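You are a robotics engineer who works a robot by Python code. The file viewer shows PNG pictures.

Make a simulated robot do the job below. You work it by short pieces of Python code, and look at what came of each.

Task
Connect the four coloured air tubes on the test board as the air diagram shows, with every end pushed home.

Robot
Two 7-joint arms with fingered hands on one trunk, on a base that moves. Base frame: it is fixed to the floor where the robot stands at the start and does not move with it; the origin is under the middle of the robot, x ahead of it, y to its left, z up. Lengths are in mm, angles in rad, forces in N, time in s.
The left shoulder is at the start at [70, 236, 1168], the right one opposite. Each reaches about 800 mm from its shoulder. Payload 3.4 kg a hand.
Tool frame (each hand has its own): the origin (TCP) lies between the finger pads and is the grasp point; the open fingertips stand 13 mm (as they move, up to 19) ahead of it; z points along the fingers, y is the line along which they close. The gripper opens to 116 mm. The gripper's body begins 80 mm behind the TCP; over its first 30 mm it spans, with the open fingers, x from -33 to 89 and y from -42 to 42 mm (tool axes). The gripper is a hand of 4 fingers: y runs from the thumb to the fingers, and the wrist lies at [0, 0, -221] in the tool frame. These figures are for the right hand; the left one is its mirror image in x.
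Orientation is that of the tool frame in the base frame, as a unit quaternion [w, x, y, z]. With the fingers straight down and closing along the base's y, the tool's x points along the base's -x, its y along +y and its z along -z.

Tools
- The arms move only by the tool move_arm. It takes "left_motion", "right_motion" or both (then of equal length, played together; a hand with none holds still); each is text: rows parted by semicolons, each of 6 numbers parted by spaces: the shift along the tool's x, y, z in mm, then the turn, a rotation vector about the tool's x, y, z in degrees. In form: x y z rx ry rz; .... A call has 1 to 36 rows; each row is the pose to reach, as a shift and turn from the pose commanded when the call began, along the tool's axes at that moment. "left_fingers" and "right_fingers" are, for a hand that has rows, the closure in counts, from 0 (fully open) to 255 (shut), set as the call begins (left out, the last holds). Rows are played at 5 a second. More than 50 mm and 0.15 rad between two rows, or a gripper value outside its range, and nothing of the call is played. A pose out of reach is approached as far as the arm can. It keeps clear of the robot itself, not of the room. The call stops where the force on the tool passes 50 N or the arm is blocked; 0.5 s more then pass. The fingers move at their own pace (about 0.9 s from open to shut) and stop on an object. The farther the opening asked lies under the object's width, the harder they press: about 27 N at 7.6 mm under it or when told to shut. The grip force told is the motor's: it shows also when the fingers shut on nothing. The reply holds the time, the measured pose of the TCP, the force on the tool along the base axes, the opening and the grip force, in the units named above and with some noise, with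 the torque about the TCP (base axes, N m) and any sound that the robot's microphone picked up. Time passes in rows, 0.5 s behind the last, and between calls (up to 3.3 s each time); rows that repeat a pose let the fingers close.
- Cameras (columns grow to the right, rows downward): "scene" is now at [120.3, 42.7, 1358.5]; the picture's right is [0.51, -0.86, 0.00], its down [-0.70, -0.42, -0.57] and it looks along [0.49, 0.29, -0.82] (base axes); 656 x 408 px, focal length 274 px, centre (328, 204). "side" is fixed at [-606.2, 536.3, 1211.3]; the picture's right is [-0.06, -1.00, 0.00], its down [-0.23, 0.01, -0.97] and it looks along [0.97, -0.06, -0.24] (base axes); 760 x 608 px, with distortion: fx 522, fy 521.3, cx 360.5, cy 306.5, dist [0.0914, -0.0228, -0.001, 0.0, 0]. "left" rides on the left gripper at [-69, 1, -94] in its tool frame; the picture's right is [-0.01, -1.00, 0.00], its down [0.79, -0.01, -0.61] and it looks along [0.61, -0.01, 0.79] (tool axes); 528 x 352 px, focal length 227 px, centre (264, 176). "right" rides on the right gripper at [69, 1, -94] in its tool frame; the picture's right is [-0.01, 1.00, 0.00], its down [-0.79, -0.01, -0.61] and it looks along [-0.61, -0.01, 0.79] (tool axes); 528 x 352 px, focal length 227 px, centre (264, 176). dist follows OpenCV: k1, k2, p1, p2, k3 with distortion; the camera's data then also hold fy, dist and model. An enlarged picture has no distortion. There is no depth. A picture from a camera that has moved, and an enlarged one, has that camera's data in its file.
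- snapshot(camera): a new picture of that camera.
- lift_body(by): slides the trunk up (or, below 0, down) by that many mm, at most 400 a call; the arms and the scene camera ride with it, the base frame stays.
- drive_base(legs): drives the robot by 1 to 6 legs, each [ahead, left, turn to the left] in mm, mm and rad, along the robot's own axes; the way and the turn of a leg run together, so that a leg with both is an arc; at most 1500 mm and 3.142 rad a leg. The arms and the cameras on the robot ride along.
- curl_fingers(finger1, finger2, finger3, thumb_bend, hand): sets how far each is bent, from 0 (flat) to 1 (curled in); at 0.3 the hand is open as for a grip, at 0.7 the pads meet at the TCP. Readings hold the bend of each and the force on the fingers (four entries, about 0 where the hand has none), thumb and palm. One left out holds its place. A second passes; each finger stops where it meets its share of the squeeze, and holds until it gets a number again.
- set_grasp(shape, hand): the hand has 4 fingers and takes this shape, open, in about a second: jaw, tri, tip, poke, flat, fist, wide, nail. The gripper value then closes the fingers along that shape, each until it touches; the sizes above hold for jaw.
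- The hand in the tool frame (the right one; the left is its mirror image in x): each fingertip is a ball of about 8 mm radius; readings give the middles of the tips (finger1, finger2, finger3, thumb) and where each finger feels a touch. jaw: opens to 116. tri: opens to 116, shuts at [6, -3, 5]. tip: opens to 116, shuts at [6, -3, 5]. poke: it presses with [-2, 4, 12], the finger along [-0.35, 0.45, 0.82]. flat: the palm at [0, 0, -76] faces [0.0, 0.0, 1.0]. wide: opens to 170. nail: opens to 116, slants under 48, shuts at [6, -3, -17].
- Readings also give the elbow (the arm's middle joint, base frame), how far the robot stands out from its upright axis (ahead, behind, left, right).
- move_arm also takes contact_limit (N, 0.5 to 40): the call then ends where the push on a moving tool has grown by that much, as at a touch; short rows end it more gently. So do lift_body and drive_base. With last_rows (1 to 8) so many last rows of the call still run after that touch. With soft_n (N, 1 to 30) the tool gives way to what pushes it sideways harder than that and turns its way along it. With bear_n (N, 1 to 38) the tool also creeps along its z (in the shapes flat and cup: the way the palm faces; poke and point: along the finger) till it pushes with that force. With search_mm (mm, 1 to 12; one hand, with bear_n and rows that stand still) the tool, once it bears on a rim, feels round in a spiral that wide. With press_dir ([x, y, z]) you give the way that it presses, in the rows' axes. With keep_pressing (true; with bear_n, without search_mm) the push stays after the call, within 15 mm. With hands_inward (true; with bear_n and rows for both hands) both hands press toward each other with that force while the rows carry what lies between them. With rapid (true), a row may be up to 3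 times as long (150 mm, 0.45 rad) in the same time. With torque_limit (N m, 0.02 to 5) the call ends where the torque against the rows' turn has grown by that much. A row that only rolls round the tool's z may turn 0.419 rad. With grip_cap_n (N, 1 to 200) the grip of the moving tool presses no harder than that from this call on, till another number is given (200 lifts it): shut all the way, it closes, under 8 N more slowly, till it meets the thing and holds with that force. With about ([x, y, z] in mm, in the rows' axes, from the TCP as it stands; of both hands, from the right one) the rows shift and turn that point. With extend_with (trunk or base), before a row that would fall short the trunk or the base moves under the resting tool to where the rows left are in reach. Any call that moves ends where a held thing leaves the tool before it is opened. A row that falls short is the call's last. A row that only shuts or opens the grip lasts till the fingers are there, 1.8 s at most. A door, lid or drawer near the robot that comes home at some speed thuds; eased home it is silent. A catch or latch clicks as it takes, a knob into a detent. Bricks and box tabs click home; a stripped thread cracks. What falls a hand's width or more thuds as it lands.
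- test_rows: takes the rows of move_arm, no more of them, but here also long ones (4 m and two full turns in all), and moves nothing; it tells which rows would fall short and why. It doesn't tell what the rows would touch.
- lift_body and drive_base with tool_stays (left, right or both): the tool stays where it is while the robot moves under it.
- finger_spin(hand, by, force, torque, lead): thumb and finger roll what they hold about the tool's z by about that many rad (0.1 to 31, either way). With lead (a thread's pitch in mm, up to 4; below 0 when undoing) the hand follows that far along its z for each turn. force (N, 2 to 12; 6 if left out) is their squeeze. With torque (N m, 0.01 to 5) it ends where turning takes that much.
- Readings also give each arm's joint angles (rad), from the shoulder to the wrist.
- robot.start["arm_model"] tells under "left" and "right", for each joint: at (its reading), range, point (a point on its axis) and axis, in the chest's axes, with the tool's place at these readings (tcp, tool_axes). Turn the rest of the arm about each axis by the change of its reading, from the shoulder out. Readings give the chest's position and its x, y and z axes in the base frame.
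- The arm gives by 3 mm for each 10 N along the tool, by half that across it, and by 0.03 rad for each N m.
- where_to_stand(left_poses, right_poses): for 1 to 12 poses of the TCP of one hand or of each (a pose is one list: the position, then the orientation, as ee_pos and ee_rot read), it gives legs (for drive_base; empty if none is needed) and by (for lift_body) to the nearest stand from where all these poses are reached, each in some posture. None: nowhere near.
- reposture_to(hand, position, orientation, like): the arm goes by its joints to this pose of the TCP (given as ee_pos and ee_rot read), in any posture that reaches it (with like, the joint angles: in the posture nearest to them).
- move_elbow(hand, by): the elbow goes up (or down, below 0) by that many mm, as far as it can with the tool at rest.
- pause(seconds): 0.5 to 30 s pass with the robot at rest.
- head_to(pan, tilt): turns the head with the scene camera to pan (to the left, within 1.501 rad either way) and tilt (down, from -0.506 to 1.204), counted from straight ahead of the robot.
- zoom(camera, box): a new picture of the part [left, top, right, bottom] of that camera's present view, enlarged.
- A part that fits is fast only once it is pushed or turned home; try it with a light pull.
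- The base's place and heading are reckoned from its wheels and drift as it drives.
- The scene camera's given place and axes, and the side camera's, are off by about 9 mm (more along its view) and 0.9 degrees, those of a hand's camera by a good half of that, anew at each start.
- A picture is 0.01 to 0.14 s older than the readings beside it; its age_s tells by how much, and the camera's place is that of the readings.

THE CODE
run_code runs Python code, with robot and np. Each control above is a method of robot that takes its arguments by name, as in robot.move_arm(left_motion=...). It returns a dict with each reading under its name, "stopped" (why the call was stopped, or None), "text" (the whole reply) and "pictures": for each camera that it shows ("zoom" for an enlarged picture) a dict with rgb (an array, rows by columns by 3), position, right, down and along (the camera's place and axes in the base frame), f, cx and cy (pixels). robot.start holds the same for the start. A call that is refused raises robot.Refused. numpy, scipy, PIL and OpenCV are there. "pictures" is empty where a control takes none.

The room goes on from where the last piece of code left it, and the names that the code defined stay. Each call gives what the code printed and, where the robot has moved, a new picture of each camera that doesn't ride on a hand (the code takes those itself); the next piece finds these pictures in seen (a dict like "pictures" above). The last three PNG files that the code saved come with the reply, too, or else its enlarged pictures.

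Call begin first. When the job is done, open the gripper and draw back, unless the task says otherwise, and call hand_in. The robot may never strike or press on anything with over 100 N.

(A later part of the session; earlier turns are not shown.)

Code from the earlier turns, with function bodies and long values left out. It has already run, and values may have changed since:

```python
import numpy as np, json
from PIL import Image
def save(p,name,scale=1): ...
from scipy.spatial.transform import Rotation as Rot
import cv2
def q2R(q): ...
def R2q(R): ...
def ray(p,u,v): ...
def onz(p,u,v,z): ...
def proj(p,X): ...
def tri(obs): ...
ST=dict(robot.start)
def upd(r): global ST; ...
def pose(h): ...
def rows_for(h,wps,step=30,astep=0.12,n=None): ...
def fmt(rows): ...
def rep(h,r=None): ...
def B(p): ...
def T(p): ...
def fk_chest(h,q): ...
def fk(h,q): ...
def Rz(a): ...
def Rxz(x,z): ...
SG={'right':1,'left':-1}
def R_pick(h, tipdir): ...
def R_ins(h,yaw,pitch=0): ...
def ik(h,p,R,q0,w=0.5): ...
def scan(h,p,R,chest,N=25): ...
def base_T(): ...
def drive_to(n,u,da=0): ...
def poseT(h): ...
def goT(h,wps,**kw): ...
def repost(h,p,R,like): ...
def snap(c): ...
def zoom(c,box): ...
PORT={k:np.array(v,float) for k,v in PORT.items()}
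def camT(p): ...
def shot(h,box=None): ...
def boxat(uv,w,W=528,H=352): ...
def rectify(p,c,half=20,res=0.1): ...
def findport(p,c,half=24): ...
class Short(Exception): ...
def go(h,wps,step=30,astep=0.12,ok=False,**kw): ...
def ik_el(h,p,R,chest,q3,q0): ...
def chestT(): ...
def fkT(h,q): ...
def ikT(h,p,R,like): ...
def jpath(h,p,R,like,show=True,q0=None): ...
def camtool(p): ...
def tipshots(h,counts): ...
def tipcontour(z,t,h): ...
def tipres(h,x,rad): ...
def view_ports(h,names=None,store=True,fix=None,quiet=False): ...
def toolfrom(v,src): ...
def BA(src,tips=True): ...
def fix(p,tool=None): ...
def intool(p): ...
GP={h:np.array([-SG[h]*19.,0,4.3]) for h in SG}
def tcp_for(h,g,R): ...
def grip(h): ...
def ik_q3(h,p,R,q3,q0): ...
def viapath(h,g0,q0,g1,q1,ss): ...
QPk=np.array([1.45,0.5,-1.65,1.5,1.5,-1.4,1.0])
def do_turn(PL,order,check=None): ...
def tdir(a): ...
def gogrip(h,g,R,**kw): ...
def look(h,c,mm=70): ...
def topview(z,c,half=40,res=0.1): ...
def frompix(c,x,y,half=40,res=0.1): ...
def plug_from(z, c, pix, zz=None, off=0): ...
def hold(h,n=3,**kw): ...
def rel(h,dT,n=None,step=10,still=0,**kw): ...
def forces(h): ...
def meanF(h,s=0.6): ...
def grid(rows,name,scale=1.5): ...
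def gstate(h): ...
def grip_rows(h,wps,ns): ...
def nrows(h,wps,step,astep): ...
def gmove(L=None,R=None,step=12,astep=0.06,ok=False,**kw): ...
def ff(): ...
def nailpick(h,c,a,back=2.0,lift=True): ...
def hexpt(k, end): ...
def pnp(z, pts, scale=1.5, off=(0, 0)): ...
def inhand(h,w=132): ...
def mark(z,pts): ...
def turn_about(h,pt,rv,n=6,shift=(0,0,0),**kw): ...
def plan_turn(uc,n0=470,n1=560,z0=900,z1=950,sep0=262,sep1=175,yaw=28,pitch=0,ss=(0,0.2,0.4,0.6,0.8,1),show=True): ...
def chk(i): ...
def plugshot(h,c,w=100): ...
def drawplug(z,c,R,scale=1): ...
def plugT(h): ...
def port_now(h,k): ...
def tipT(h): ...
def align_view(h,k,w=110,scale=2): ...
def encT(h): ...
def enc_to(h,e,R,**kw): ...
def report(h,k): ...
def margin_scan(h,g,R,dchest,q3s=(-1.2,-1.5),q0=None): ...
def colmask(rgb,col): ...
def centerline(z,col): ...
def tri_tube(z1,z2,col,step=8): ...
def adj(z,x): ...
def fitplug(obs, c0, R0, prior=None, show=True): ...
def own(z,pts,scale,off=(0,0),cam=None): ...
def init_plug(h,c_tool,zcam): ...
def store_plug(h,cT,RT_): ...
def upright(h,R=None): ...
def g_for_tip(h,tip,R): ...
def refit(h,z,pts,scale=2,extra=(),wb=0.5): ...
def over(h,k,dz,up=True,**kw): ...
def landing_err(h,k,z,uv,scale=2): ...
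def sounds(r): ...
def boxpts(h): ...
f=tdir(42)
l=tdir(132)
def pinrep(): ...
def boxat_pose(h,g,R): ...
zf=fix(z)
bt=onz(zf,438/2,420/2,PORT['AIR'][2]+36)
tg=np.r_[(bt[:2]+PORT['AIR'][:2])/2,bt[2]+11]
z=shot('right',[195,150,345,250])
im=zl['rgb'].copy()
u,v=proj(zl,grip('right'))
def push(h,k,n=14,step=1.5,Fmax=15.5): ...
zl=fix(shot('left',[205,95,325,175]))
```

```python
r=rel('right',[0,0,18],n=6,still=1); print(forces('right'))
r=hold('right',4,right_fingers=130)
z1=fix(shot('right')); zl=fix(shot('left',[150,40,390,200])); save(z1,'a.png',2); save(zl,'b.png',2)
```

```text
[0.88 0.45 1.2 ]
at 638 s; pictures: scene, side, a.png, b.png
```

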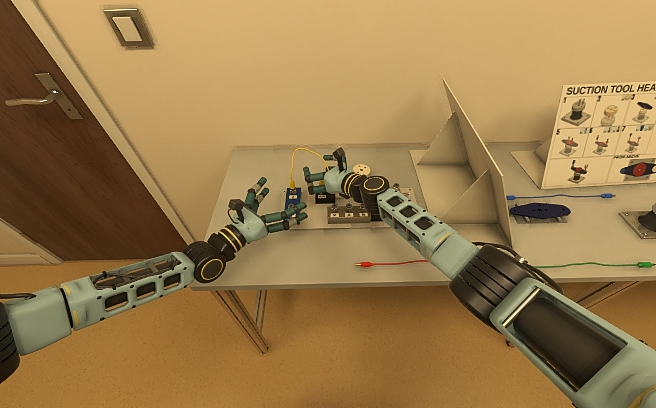

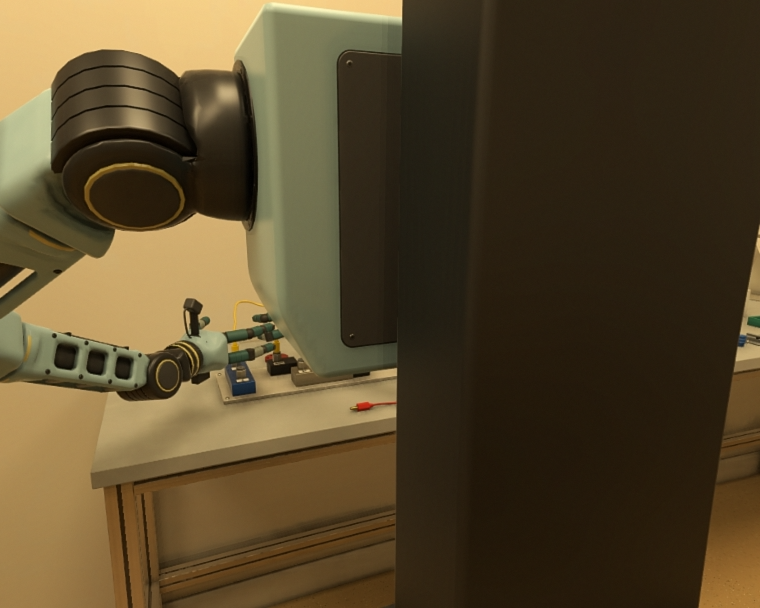

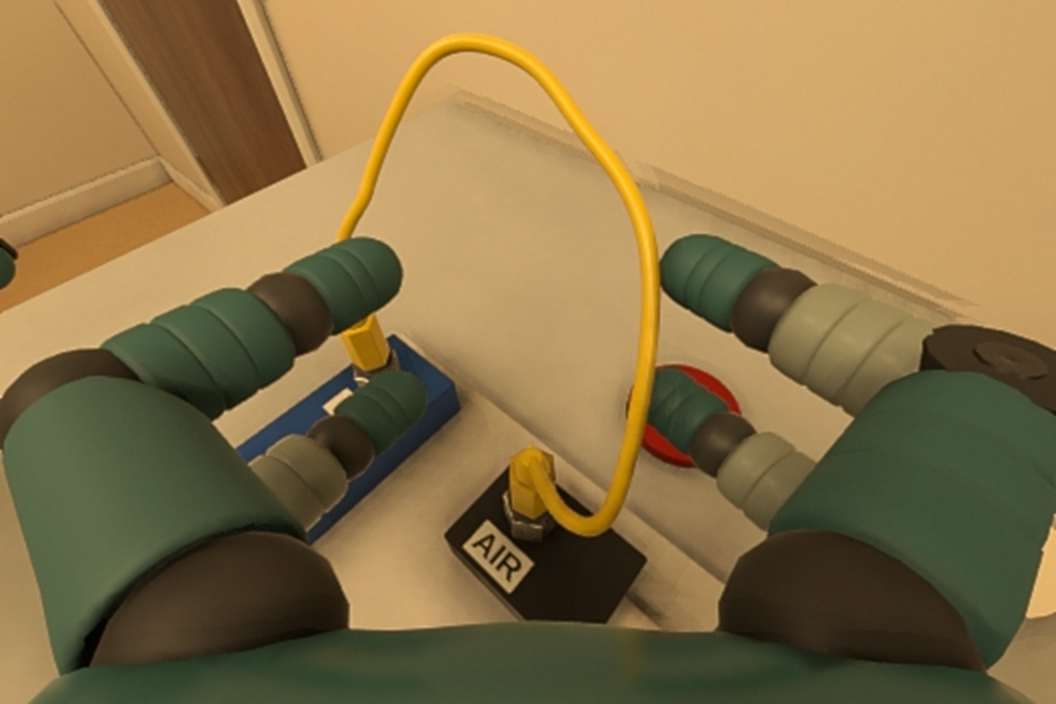

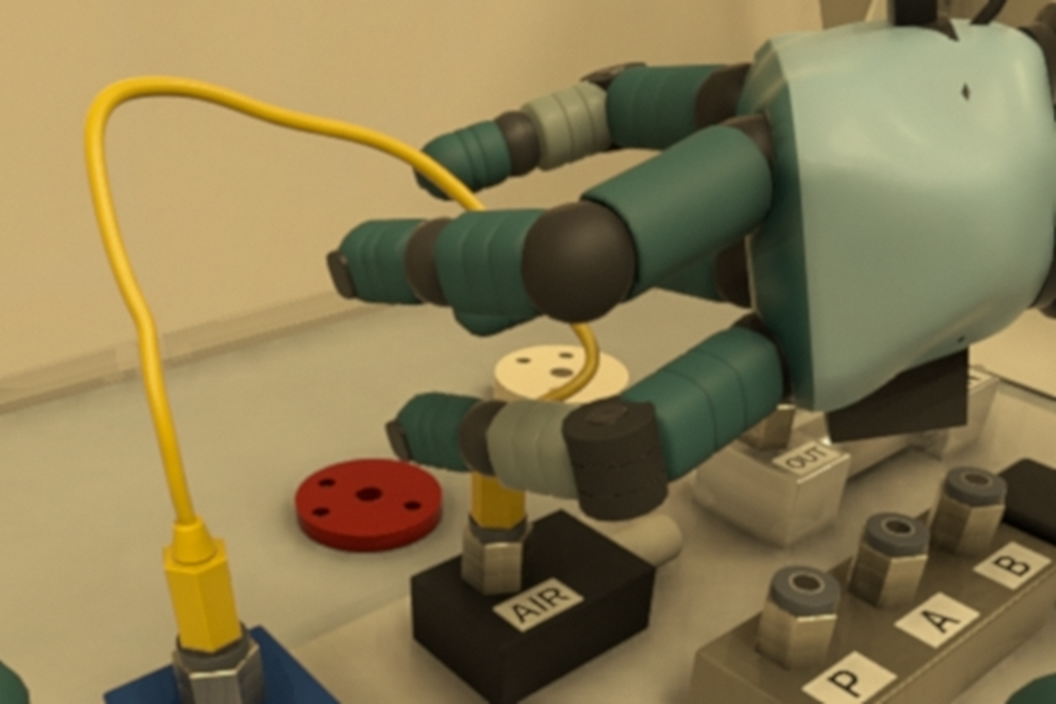

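```python
r=hold('right',3,right_fingers=70)
Rr=poseT('right')[1]; g=grip('right')
gmove(R=[(g-35*f+[0,0,8]-10*l,Rr)],step=8)
z1=fix(shot('right')); zl=fix(shot('left',[150,40,390,200])); save(z1,'a.png',2); save(zl,'b.png',2)
```

```text
at 642 s; pictures: scene, side, a.png, b.png
```

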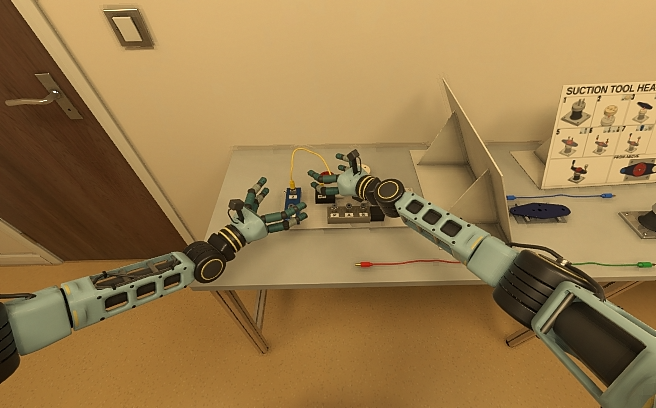

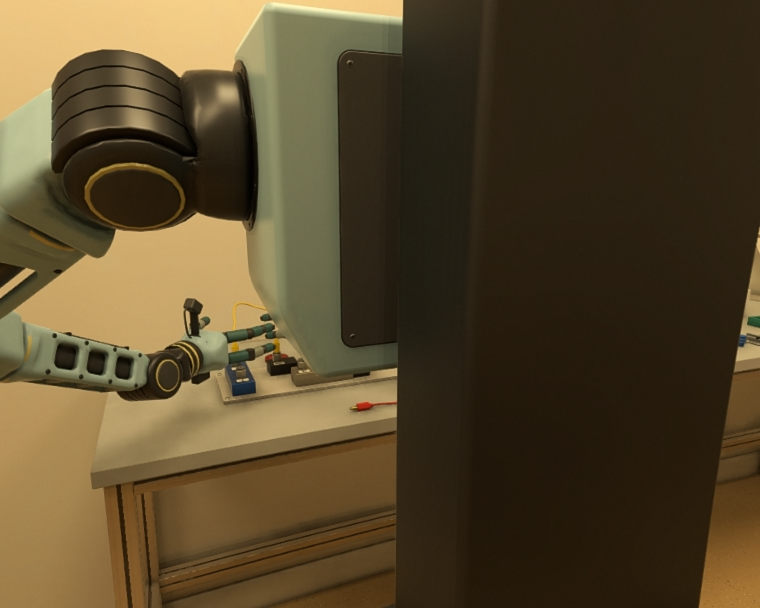

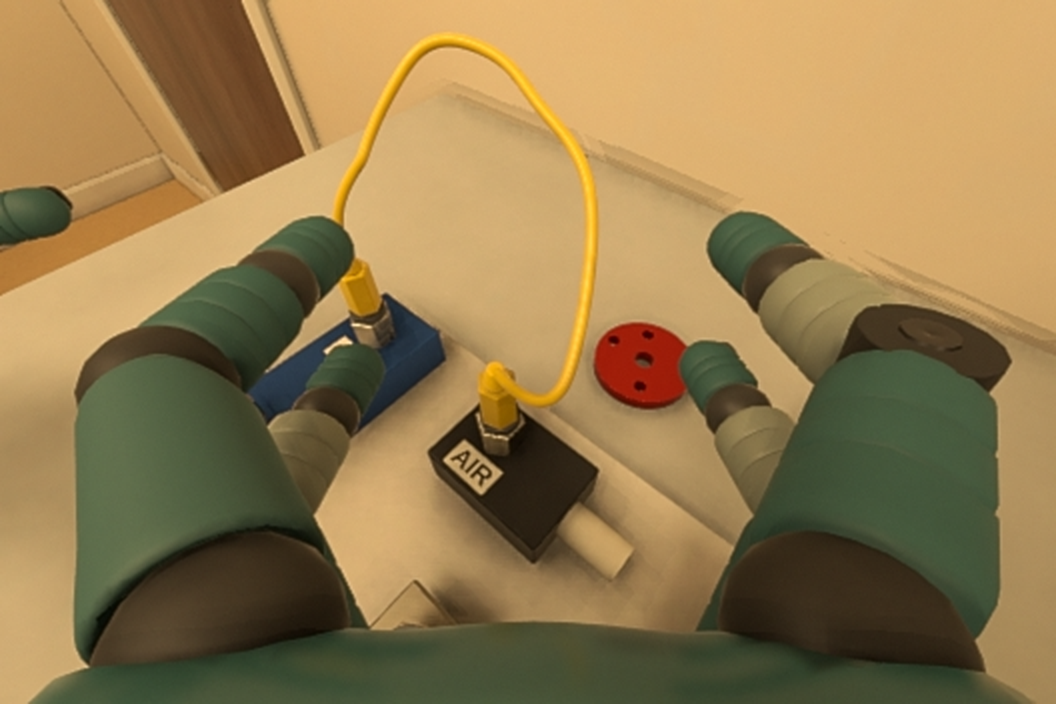

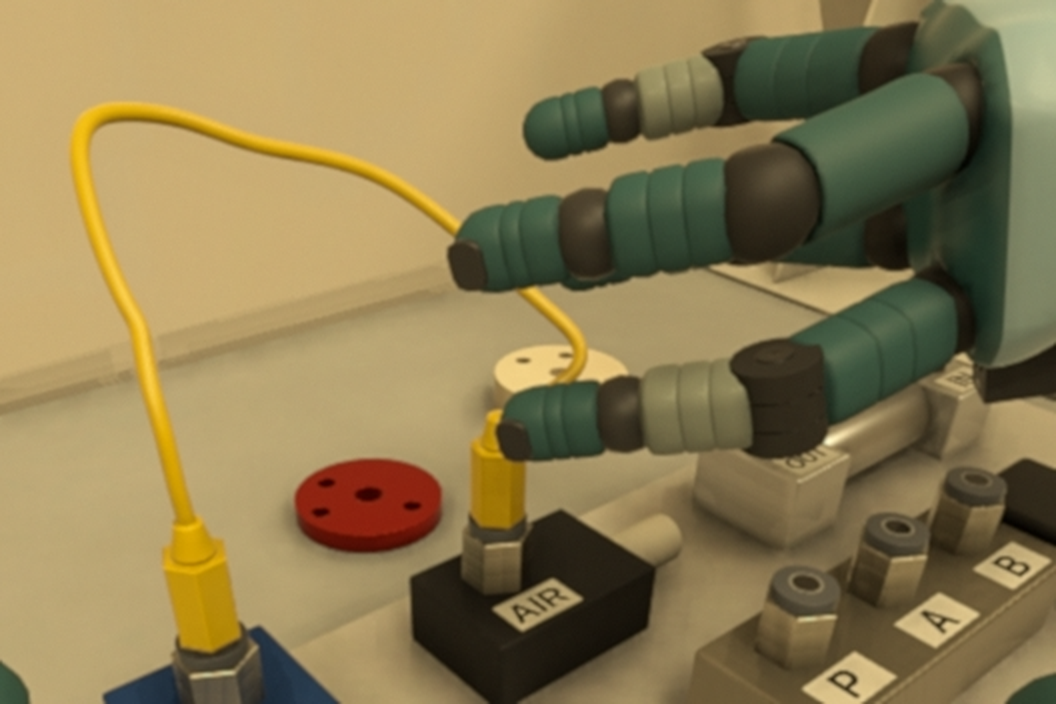

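```python
from scipy import ndimage as ndi
def on_tube(za,u,v,zb,col,tmin=60,tmax=450):
    m=colmask(zb['rgb'],col); dt=ndi.distance_transform_edt(m)
    o,d=ray(za,u,v); ts=np.arange(tmin,tmax,0.2); X=o+ts[:,None]*d; Y=X-zb['position']; zz=Y@zb['along']
    U=zb['cx']+zb['f']*(Y@zb['right'])/zz; V=zb['cy']+zb['f']*(Y@zb['down'])/zz
    val=ndi.map_coordinates(dt,[V-0.5,U-0.5],order=1)*(zz>20); lab,n=ndi.label(val>0.5)
    return [X[lab==i].mean(0) for i in range(1,n+1)]
for uv in[(565,378),(582,355),(565,325),(535,297),(440,215),(380,175)]:
    print(uv,[(np.array([f,l,[0,0,1]])@(X-PORT['AIR'])).round(1).tolist() for X in on_tube(zl,uv[0]/2,uv[1]/2,z1,'yellow')])
```

```text
(565, 378) [[-15.0, -8.8, 36.4]]
(582, 355) [[-18.9, -8.9, 42.9]]
(565, 325) [[-14.7, -2.4, 53.0], [-13.1, -23.2, 44.6]]
(535, 297) [[-10.6, 30.1, 71.6], [-10.2, 26.4, 70.2], [-4.5, -27.0, 50.1]]
(440, 215) [[7.9, 34.6, 88.1], [21.1, -29.8, 68.7], [21.5, -31.8, 68.1]]
(380, 175) [[20.5, 30.2, 93.6], [36.4, -29.8, 77.6]]
at 642 s; pictures: none, as the robot has not moved
```

```python
M=np.array([f,l,[0,0,1.]]).T
GP['right']=np.array([-19,0,-15.0])
Rr=R_ins('right',42,20); P1=PORT['AIR']+M@np.array([21,-30.5,68.5])
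gmove(R=[(P1-40*f+[0,0,0],Rr),(P1,Rr)],step=8,right_fingers=130)
z1=shot('right'); a=mark(z1,[GP['right']])
r=hold('right',5,right_fingers=255); gstate('right')
z2=shot('right'); grid([[a,z2]],'a.png',1.3); save(shot('left',[150,40,390,200]),'b.png',1.5)
```

```text
right w 0.0 gf 26.8 [0.0, 0.1, 0.0, 0.0, 0.0, 0.0] [[18.9, 6.9, -15.7], [-19.2, 5.5, -18.8], [-19.2, -5.0, -17.6], [19.1, -2.4, -16.7]] F [ 0.6   0.23 -0.5 ] grip [667.28 488.37 921.42]
at 648 s; pictures: scene, side, a.png, b.png
```

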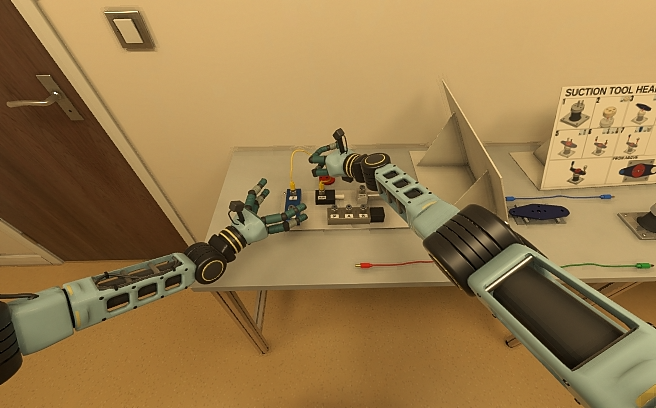

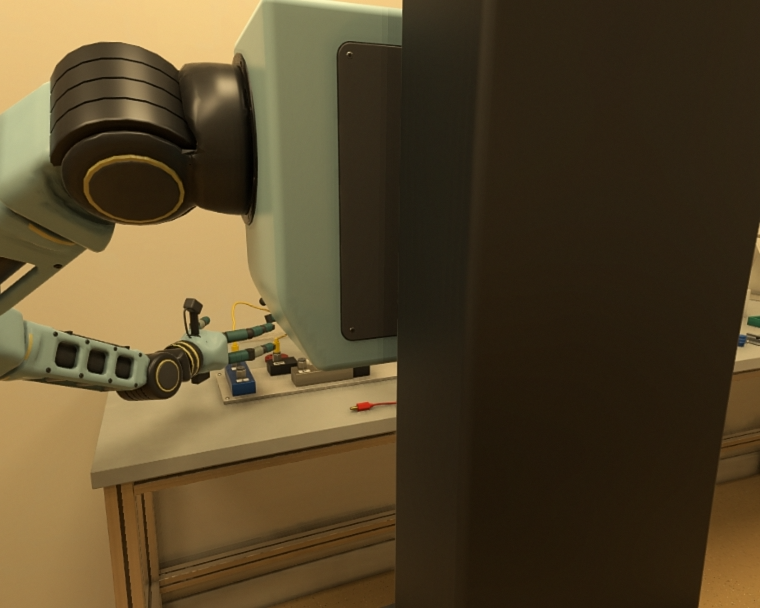

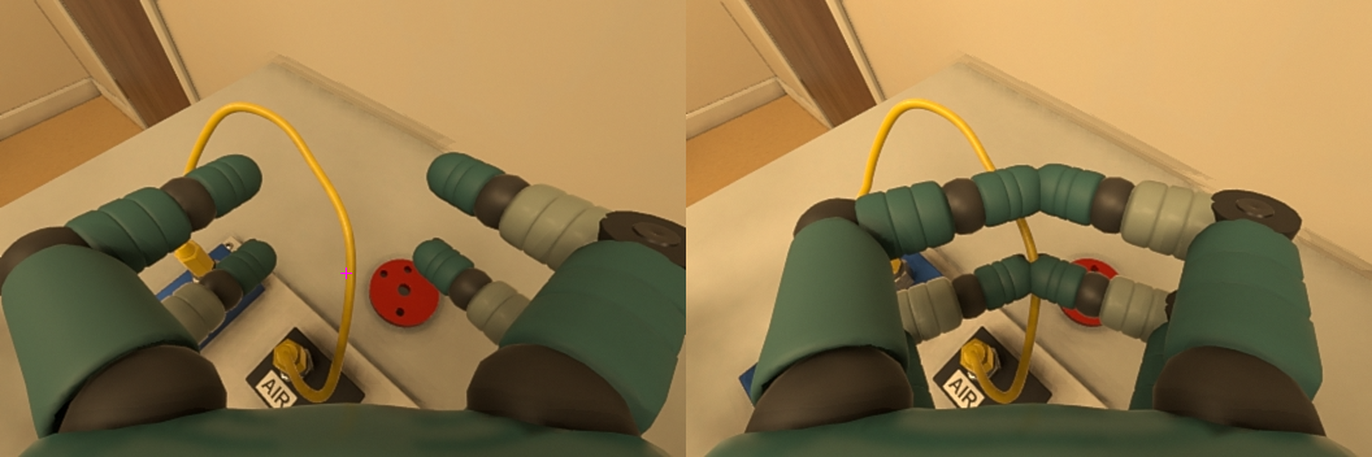

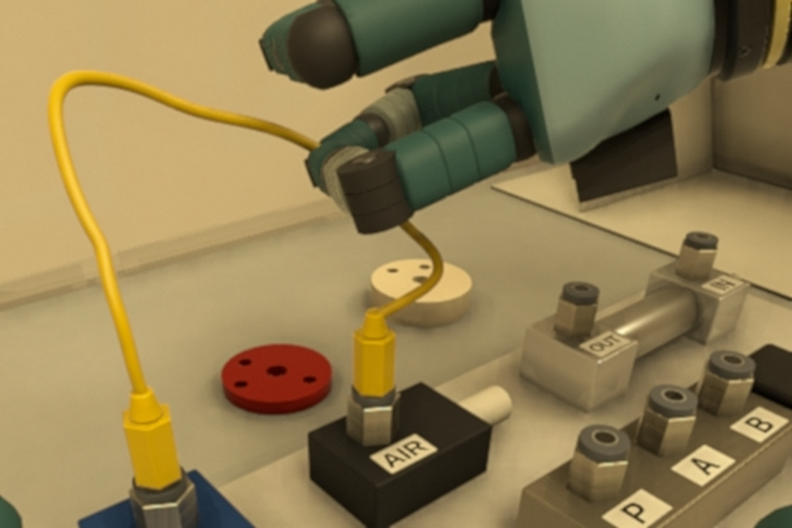

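```python
Rr=R_ins('right',42,20)
r=gmove(R=[(PORT['AIR']+[18,22,95],Rr)],step=5,contact_limit=3,ok=True); print(r['stopped'],forces('right'))
if not r['stopped']:
    r=rel('right',[4,8,24],n=16,contact_limit=2.5); print(r['stopped'],meanF('right'),grip('right')-PORT['AIR'])
a=shot('left',[150,20,390,200])
r=rel('right',[-2,-3,-7],n=3)
r=hold('right',4,right_fingers=100)
r=rel('right',-45*f+[0,0,5],step=10)
grid([[a['rgb'][:352],shot('left',[150,20,390,200])['rgb'][:352]]],'a.png',1.3)
```

```text
None [-0.38 -0.19 -0.1 ]
stopped in row 8 (right hand): the force on the tool changed by as much as was asked; the commanded pose now lies on the row's line, as far along as the tool got [-0.44 -0.62 -1.63] [ 21.15  22.52 101.71]
at 660 s; pictures: scene, side, a.png
```

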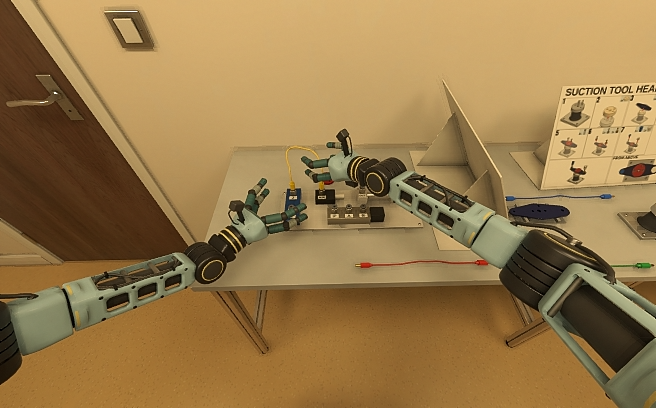

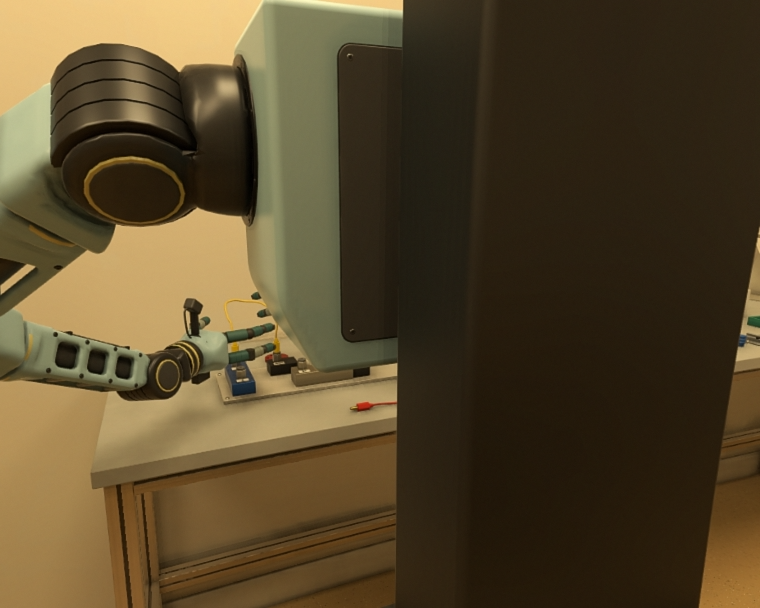

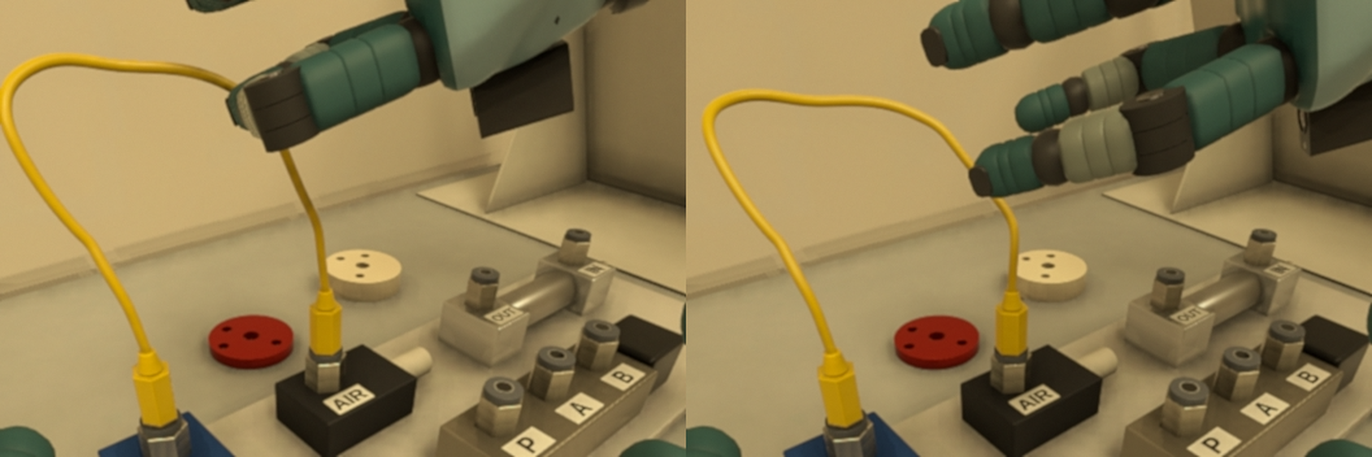

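```python
GP['right']=np.array([-19,0,-13.0])
gmove(R=[([540,420,975],R_ins('right',38,10)),([470,330,1000],R_ins('right',30,0))],L=[([480,610,950],R_ins('left',-40,0)),([450,620,1000],R_ins('left',-35,0))],step=15)
print(ST['right_joint angles'],ST['left_joint angles'],T(ST['right_elbow']),chestT()[0])
pts=fkT('right',ST['right_joint angles'])[2]; print(pts.round())
```

```text
[-0.047, 0.634, -0.353, 2.025, 0.428, -0.126, 1.714] [0.644, 1.166, -1.26, 2.047, 1.784, 0.435, 0.833] [  21.79   81.12 1004.5 ] [ -65.59  471.17 1232.  ]
[[   3.  301. 1232.]
 [   4.  234. 1232.]
 [   1.  185. 1166.]
 [  21.   80. 1004.]
 [ 114.  119.  993.]
 [ 289.  225. 1020.]
 [ 336.  253. 1021.]]
at 664 s; pictures: scene, side
```

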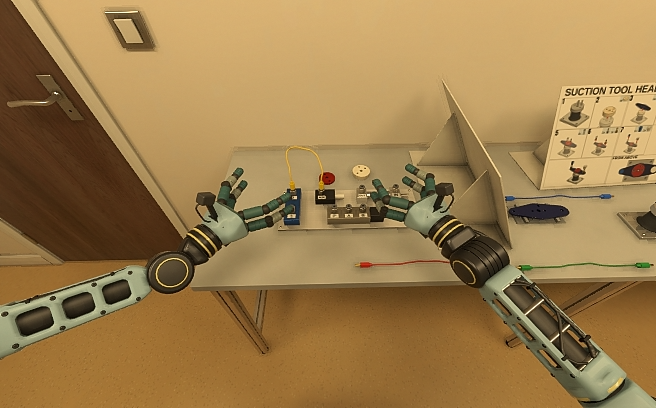

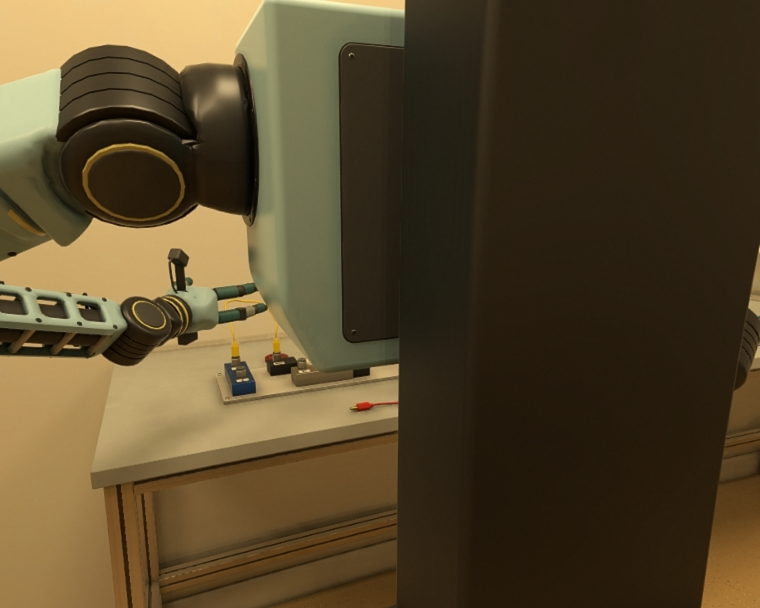

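```python
drive_to(-71,410)
r=upd(robot.lift_body(by=-70)); print(chestT()[0],grip('left'),grip('right'))
Rp=R_pick('left',[0,1,0]); p=tcp_for('left',[415,440,930],Rp)
q=ik_q3('left',p,Rp,-1.6,QPk); print(q)
jpath('left',p,Rp,q)
p2=tcp_for('left',[408,360,804],Rp); print(ik_q3('left',p2,Rp,-1.6,QPk))
```

```text
base (array([-65.56, 414.88]), 0.006000000000000005) None
[ -65.22  412.67 1162.3 ] [450.71 563.29 931.46] [471.37 274.04 931.78]
[ 1.54  0.25 -1.6   1.44  1.54 -1.53  1.18]
   [461. 554. 952.] z [ 0.82 -0.57 -0.  ] x [ 0.  0. -1.] wr [279. 681. 953.] el [  86.  889. 1063.]
   [460. 480. 932.] z [ 0.64 -0.75 -0.15] x [-0.1   0.11 -0.99] wr [318. 647. 966.] el [ 124.  866. 1051.]
   [447. 422. 912.] z [ 0.42 -0.84 -0.34] x [-0.16  0.3  -0.94] wr [353. 607. 988.] el [ 164.  838. 1051.]
   [429. 386. 895.] z [ 0.21 -0.8  -0.55] x [-0.16  0.53 -0.83] wr [ 382.  564. 1018.] el [ 202.  806. 1062.]
   [415. 376. 884.] z [ 0.06 -0.64 -0.77] x [-0.1   0.76 -0.64] wr [ 403.  517. 1054.] el [ 235.  770. 1085.]
   [411. 391. 888.] z [-0.01 -0.36 -0.93] x [-0.03  0.93 -0.35] wr [ 414.  469. 1095.] el [ 259.  731. 1116.]
   [415. 421. 917.] z [ 0.  0. -1.] x [-0.  1. -0.] wr [ 415.  421. 1138.] el [ 273.  690. 1152.]
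  q1 [ 1.54  0.25 -1.6   1.44  1.54 -1.53  1.18] 0.0
[ 1.23 -0.08 -1.6   1.03  1.28 -1.4   1.13]
at 668 s; pictures: scene, side
```

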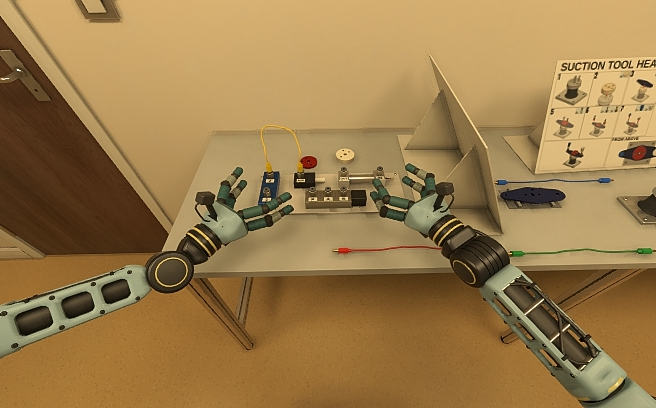

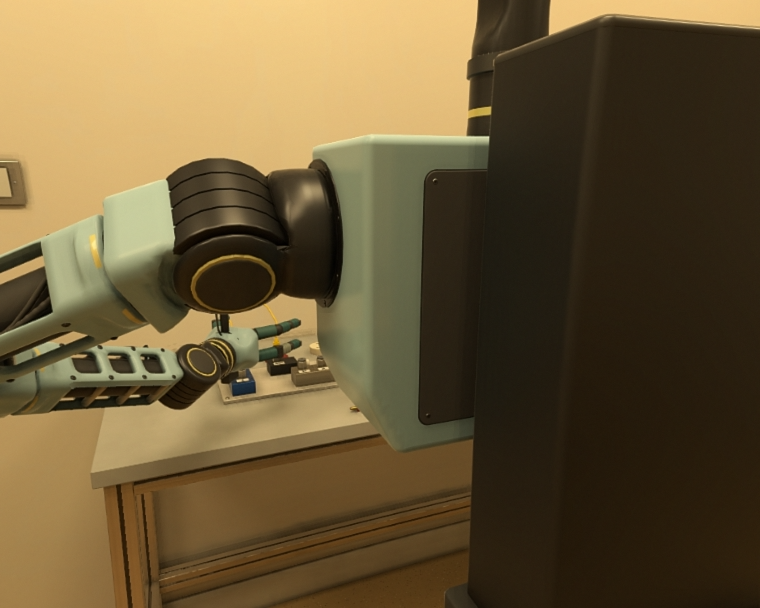

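```python
gmove(R=[([385,150,1000],R_ins('right',15,0))],step=15,right_fingers=130); print(ST['right_joint angles'],T(ST['right_elbow']))
gmove(L=[([445,610,975],R_ins('left',-35,0))],step=15,left_fingers=130)
p=tcp_for('left',[415,460,940],Rp); q=ik_q3('left',p,Rp,-1.6,QPk)
repost('left',p,Rp,q)
gmove(L=[([408,385,860],Rp)],step=15); print(ST['left_joint angles'])
z=fix(shot('left')); save(z,'a.png',2)
```

```text
[-0.653, 0.595, 0.284, 2.478, 0.449, -0.241, 1.778] [-108.48   16.69  968.8 ]
left [414.89 440.95 926.5 ] [1.538, 0.319, -1.571, 1.501, 1.539, -1.56, 1.173] elbow [ 270.91  707.06 1155.3 ] None
[1.398, 0.051, -1.637, 1.239, 1.431, -1.445, 1.194]
at 677 s; pictures: scene, side, a.png
```

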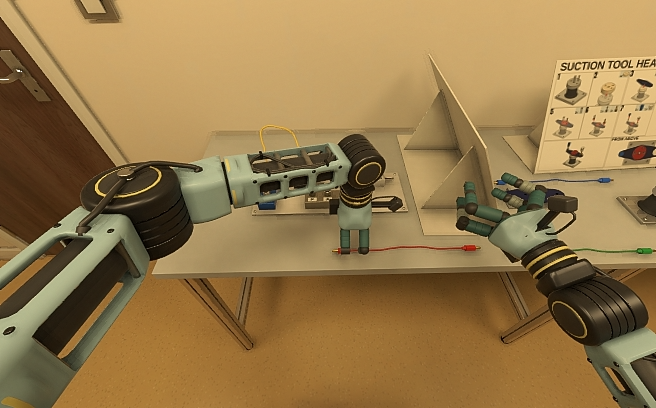

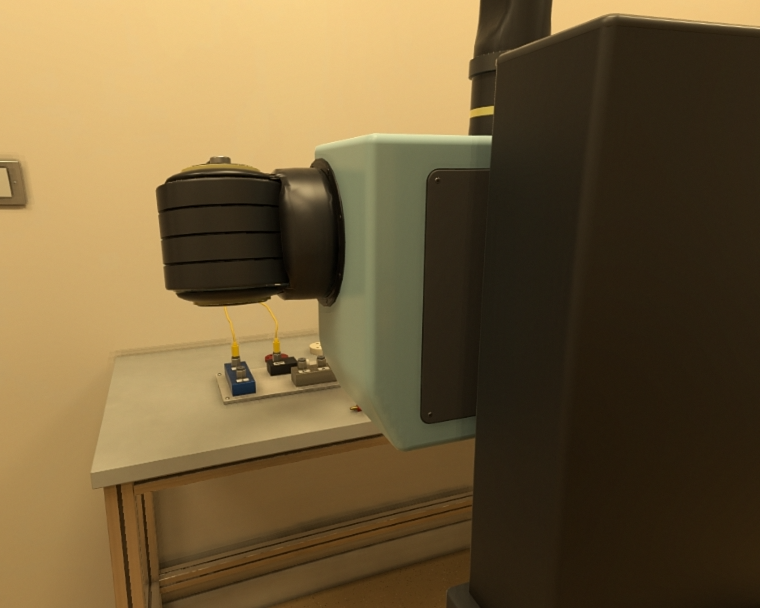

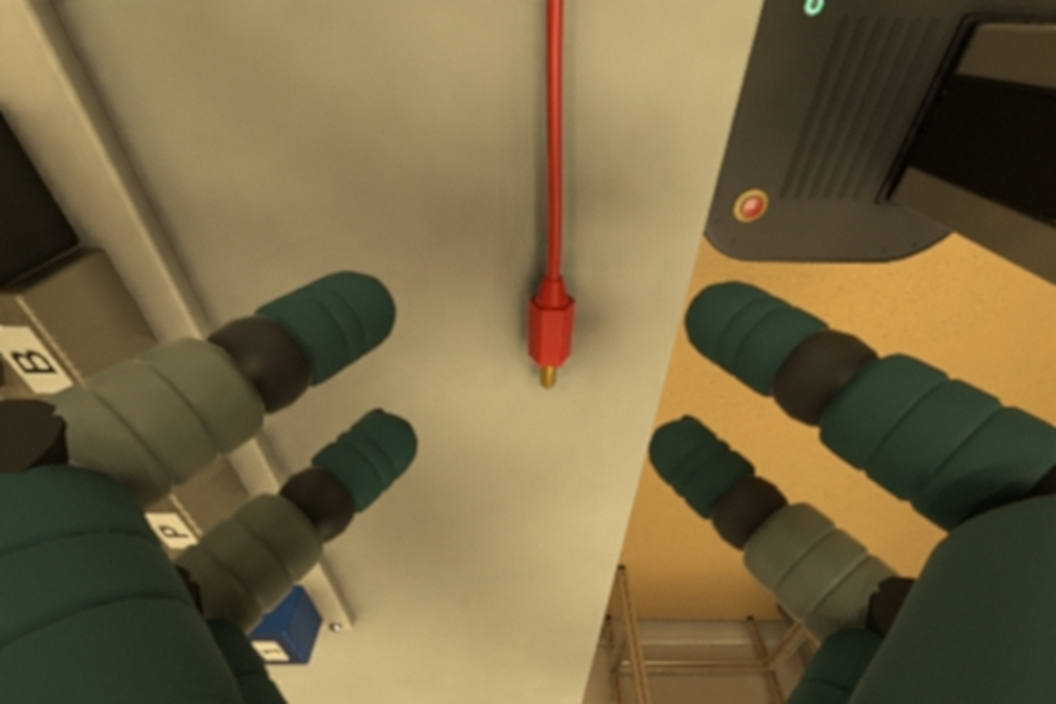

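```python
def lying(h,c,col,half=40):
    z=look(h,c,110); im=topview(z,np.array([c[0],c[1],806.5]),half,0.1); return z,im
c=onz(z,552/2,275/2,806.5); print(c)
cc=np.array([c[0],c[1]-5,806.5])
z2,im=lying('left',cc,'red'); Image.fromarray(im).save('a.png')
def tube_line(z,bt,dirdeg,col,ds=(6,15,25,35,43,55)):
    m=colmask(z['rgb'],col).astype(float); d=tdir(dirdeg); nrm=tdir(dirdeg+90); out=[]
    for s in ds:
        zz=max(802.,806.5-s*0.12); os=np.arange(-25,25,0.1); P=np.array([np.r_[(bt-d*s+nrm*o)[:2],zz] for o in os])
        UV=np.array([proj(z,p_) for p_ in P]); v=ndi.map_coordinates(m,[UV[:,1]-0.5,UV[:,0]-0.5],order=1)
        if v.sum()>5: out.append(np.r_[P[v>0.5].mean(0),(v>0.5).sum()*0.1])
    return np.array(out)
print(tube_line(z2,c,90,'red'))
```

```text
[403.77 364.36 806.5 ]
[[403.37 358.36 805.78   3.5 ]
 [403.62 349.36 804.7    3.6 ]
 [404.17 339.36 803.5    3.5 ]
 [404.82 329.36 802.3    3.6 ]
 [405.27 321.36 802.     3.5 ]]
at 677 s; pictures: a.png
```

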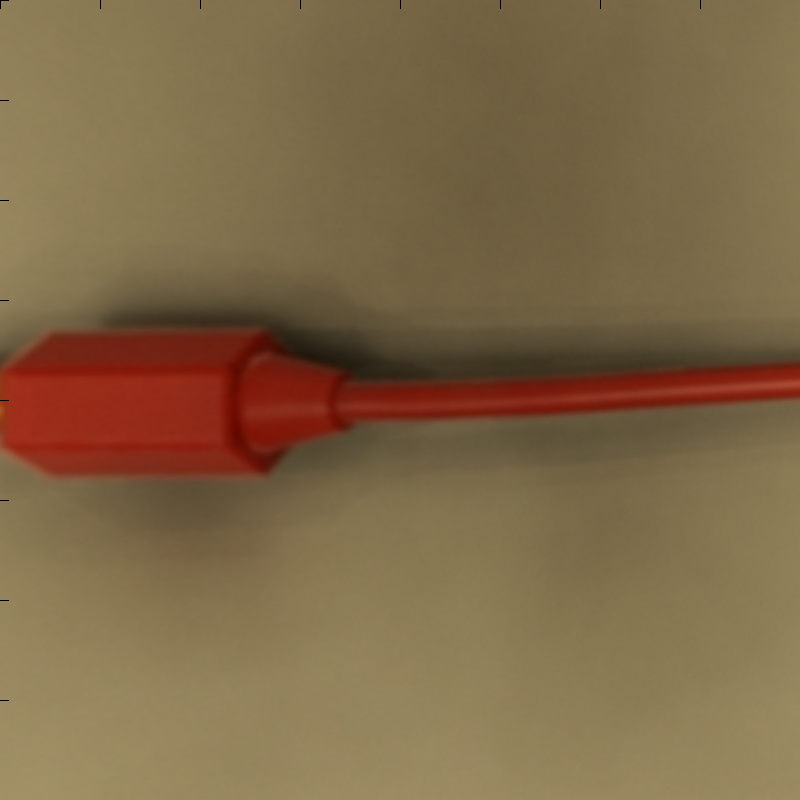

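```python
def tubepick(h,bt,a,back=5.5):
    g=np.array(bt,float)-back*tdir(a); g[2]=825; R=R_pick(h,tdir(a)); K=h[0].upper()
    gmove(**{K:[(g,R)]},**{h+'_fingers':200}); g[2]=812; gmove(**{K:[(g,R)]},step=5)
    z=shot(h,[200,120,350,220]); 
    r=rel(h,[0,0,-11],n=15,contact_limit=2.0); print('touch',bool(r['stopped']),grip(h),'want',g)
    assert r['stopped'] and grip(h)[2]<807.5
    hold(h,4,bear_n=3.5)
    return shot(h,[190,120,340,220])
def tubeshut(h):
    r=hold(h,8,bear_n=3.5,grip_cap_n=5,**{h+'_fingers':255}); gstate(h); print(r['stopped'],r.get(h+'_touch'))
    a=shot(h,[190,150,340,250])
    r=rel(h,[0,0,12],n=3,still=2); gstate(h); print(r['stopped'],r.get(h+'_touch'))
    return a,shot(h,[190,150,340,250])
a=tubepick('left',[403.6,364.5,806.5],92)
Image.fromarray(mark(shot('left',[190,140,340,240]),[GP['left'],GP['left']*[-1,1,1]])).resize((1056,704),Image.LANCZOS).save('a.png')
```

```text
touch True [402.64 359.29 804.67] want [403.79 359.   812.  ]
at 683 s; pictures: scene, side, a.png
```

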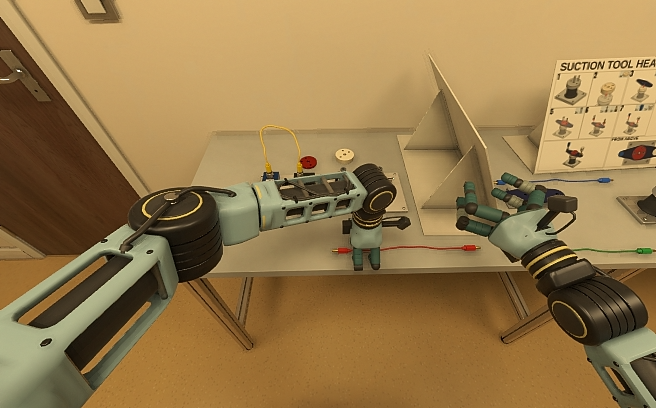

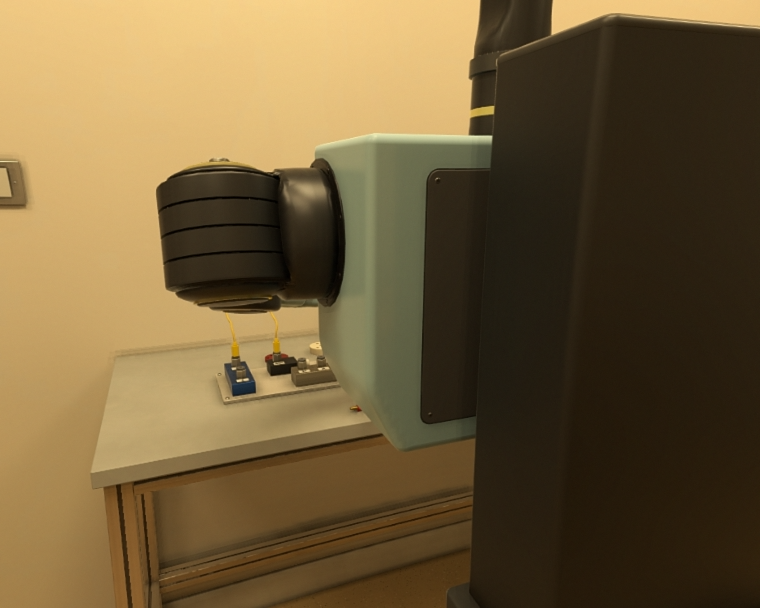

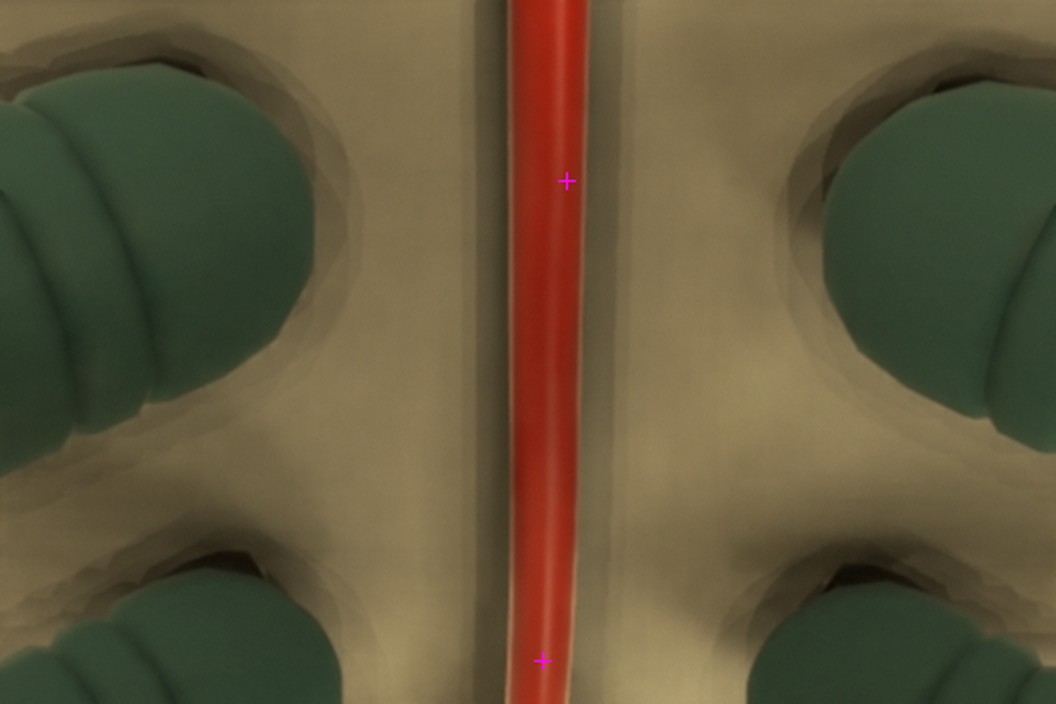

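```python
a0=shot('left',[190,190,340,290])
r=hold('left',8,bear_n=3.5,grip_cap_n=5,left_fingers=255); gstate('left'); print(r['stopped'],r.get('left_touch'))
a=shot('left',[190,190,340,290])
r=rel('left',[0,0,12],n=3,still=2); gstate('left'); print(r['stopped'],r.get('left_touch'))
b=shot('left',[190,190,340,290]); c_=shot('left')
grid([[a0,a],[b,c_]],'a.png',1.2)
```

```text
left w 0.1 gf 5.9 [0.0, 0.2, 0.0, 0.0, 0.0, 0.1] [[-19.2, 6.8, -17.7], [19.0, 7.7, -17.0], [18.8, -8.2, -16.5], [-18.6, -5.4, -16.3]] F [ 0.67 -0.53  2.  ] grip [403.02 357.53 805.32]
None None
left w 0.1 gf 4.7 [0.0, 0.0, 0.0, 0.1, 0.1, 0.1] [[-19.2, 6.8, -17.7], [19.0, 7.7, -17.0], [18.8, -8.2, -16.5], [-18.6, -5.4, -16.3]] F [-0.06 -0.19 -0.6 ] grip [402.29 357.55 817.32]
None None
at 686 s; pictures: scene, side, a.png
```

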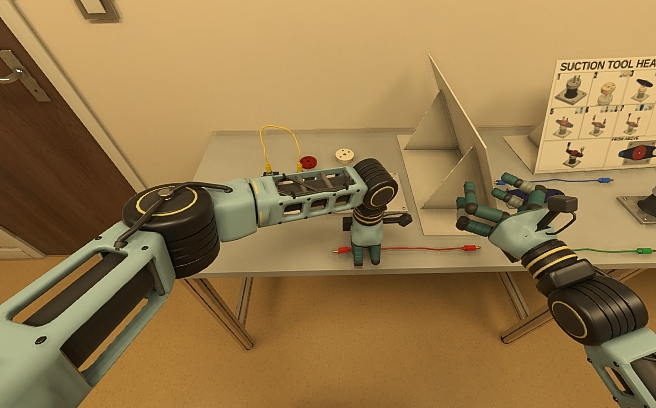

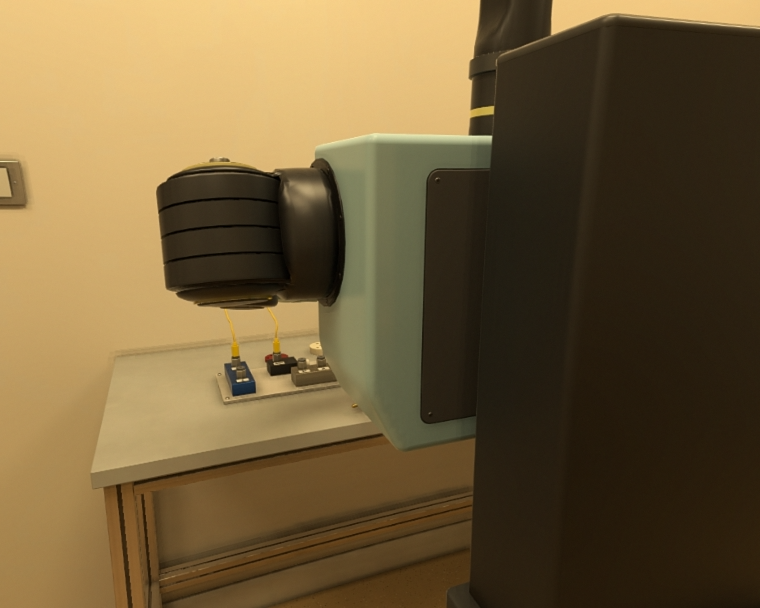

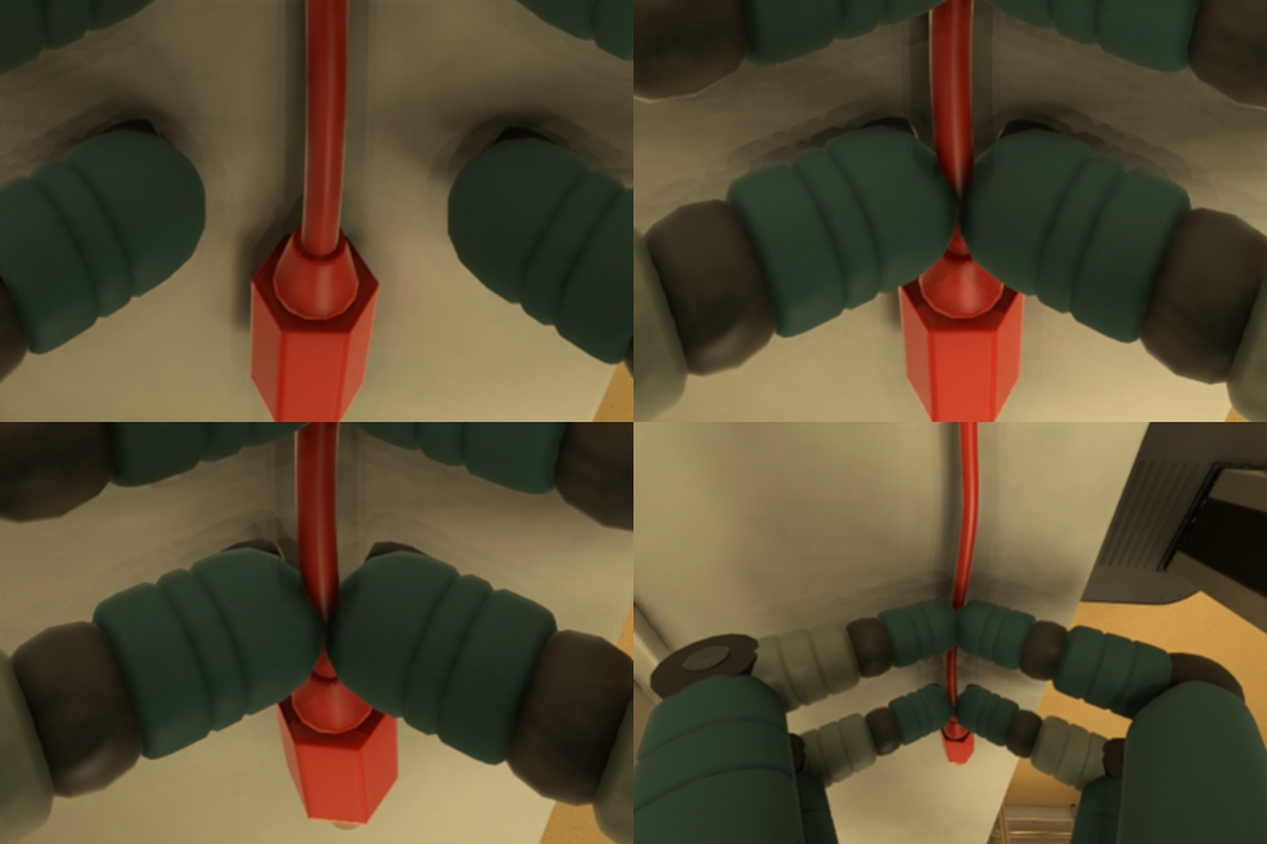

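```python
def R_carry(h,pitch,yaw):   # pick attitude swung forward about the tube by pitch, then yawed
    return Rz(yaw)@Rot.from_euler('y',-pitch,degrees=True).as_matrix()@R_pick(h,[0,-SG[h],0])
hold('left',2,left_fingers=255,grip_cap_n=200); gstate('left')
W=[([403,360,900],R_carry('left',0,0)),([415,385,1000],R_carry('left',20,-8)),([450,440,1110],R_carry('left',45,-15))]
q=ST['left_joint angles']
for g,R in W+[([610,470,1060],R_carry('left',45,-15))]:
    q,e=ikT('left',tcp_for('left',g,R),R,q); print(q,e)
gmove(L=W,step=12); gstate('left'); print(ST['left_joint angles'])
a=shot('left'); b=shot('right'); grid([[a,b]],'a.png',1.3)
```

```text
left w 0.1 gf 26.7 [0.1, 0.0, 0.0, 0.1, 0.0, 0.1] [[-18.3, 6.2, -17.0], [19.1, 4.6, -17.4], [19.0, -4.3, -19.2], [-18.9, -5.1, -17.9]] F [-0.6  -0.23  0.2 ] grip [402.45 357.39 817.42]
[ 1.44 -0.01 -1.57  1.21  1.45 -1.52  1.22] 0.00011635171320746997
[ 1.62  0.19 -1.52  1.64  1.28 -1.53  1.3 ] 0.00044051142230111496
[ 1.74  0.51 -1.44  1.98  1.06 -1.43  1.23] 0.0003824756436720592
[ 1.62  0.37 -1.5   1.34  1.05 -1.08  0.81] 0.0007671167404514565
left w 0.1 gf 27.1 [0.0, 0.0, 0.1, 0.0, 0.0, 0.0] [[-18.3, 6.2, -17.0], [19.1, 4.6, -17.4], [19.3, -5.4, -18.2], [-18.9, -5.1, -17.9]] F [ 0.58 -0.5   0.3 ] grip [ 452.05  440.82 1109.28]
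[1.78, 0.503, -1.477, 1.967, 1.08, -1.403, 1.241]
at 694 s; pictures: scene, side, a.png
```

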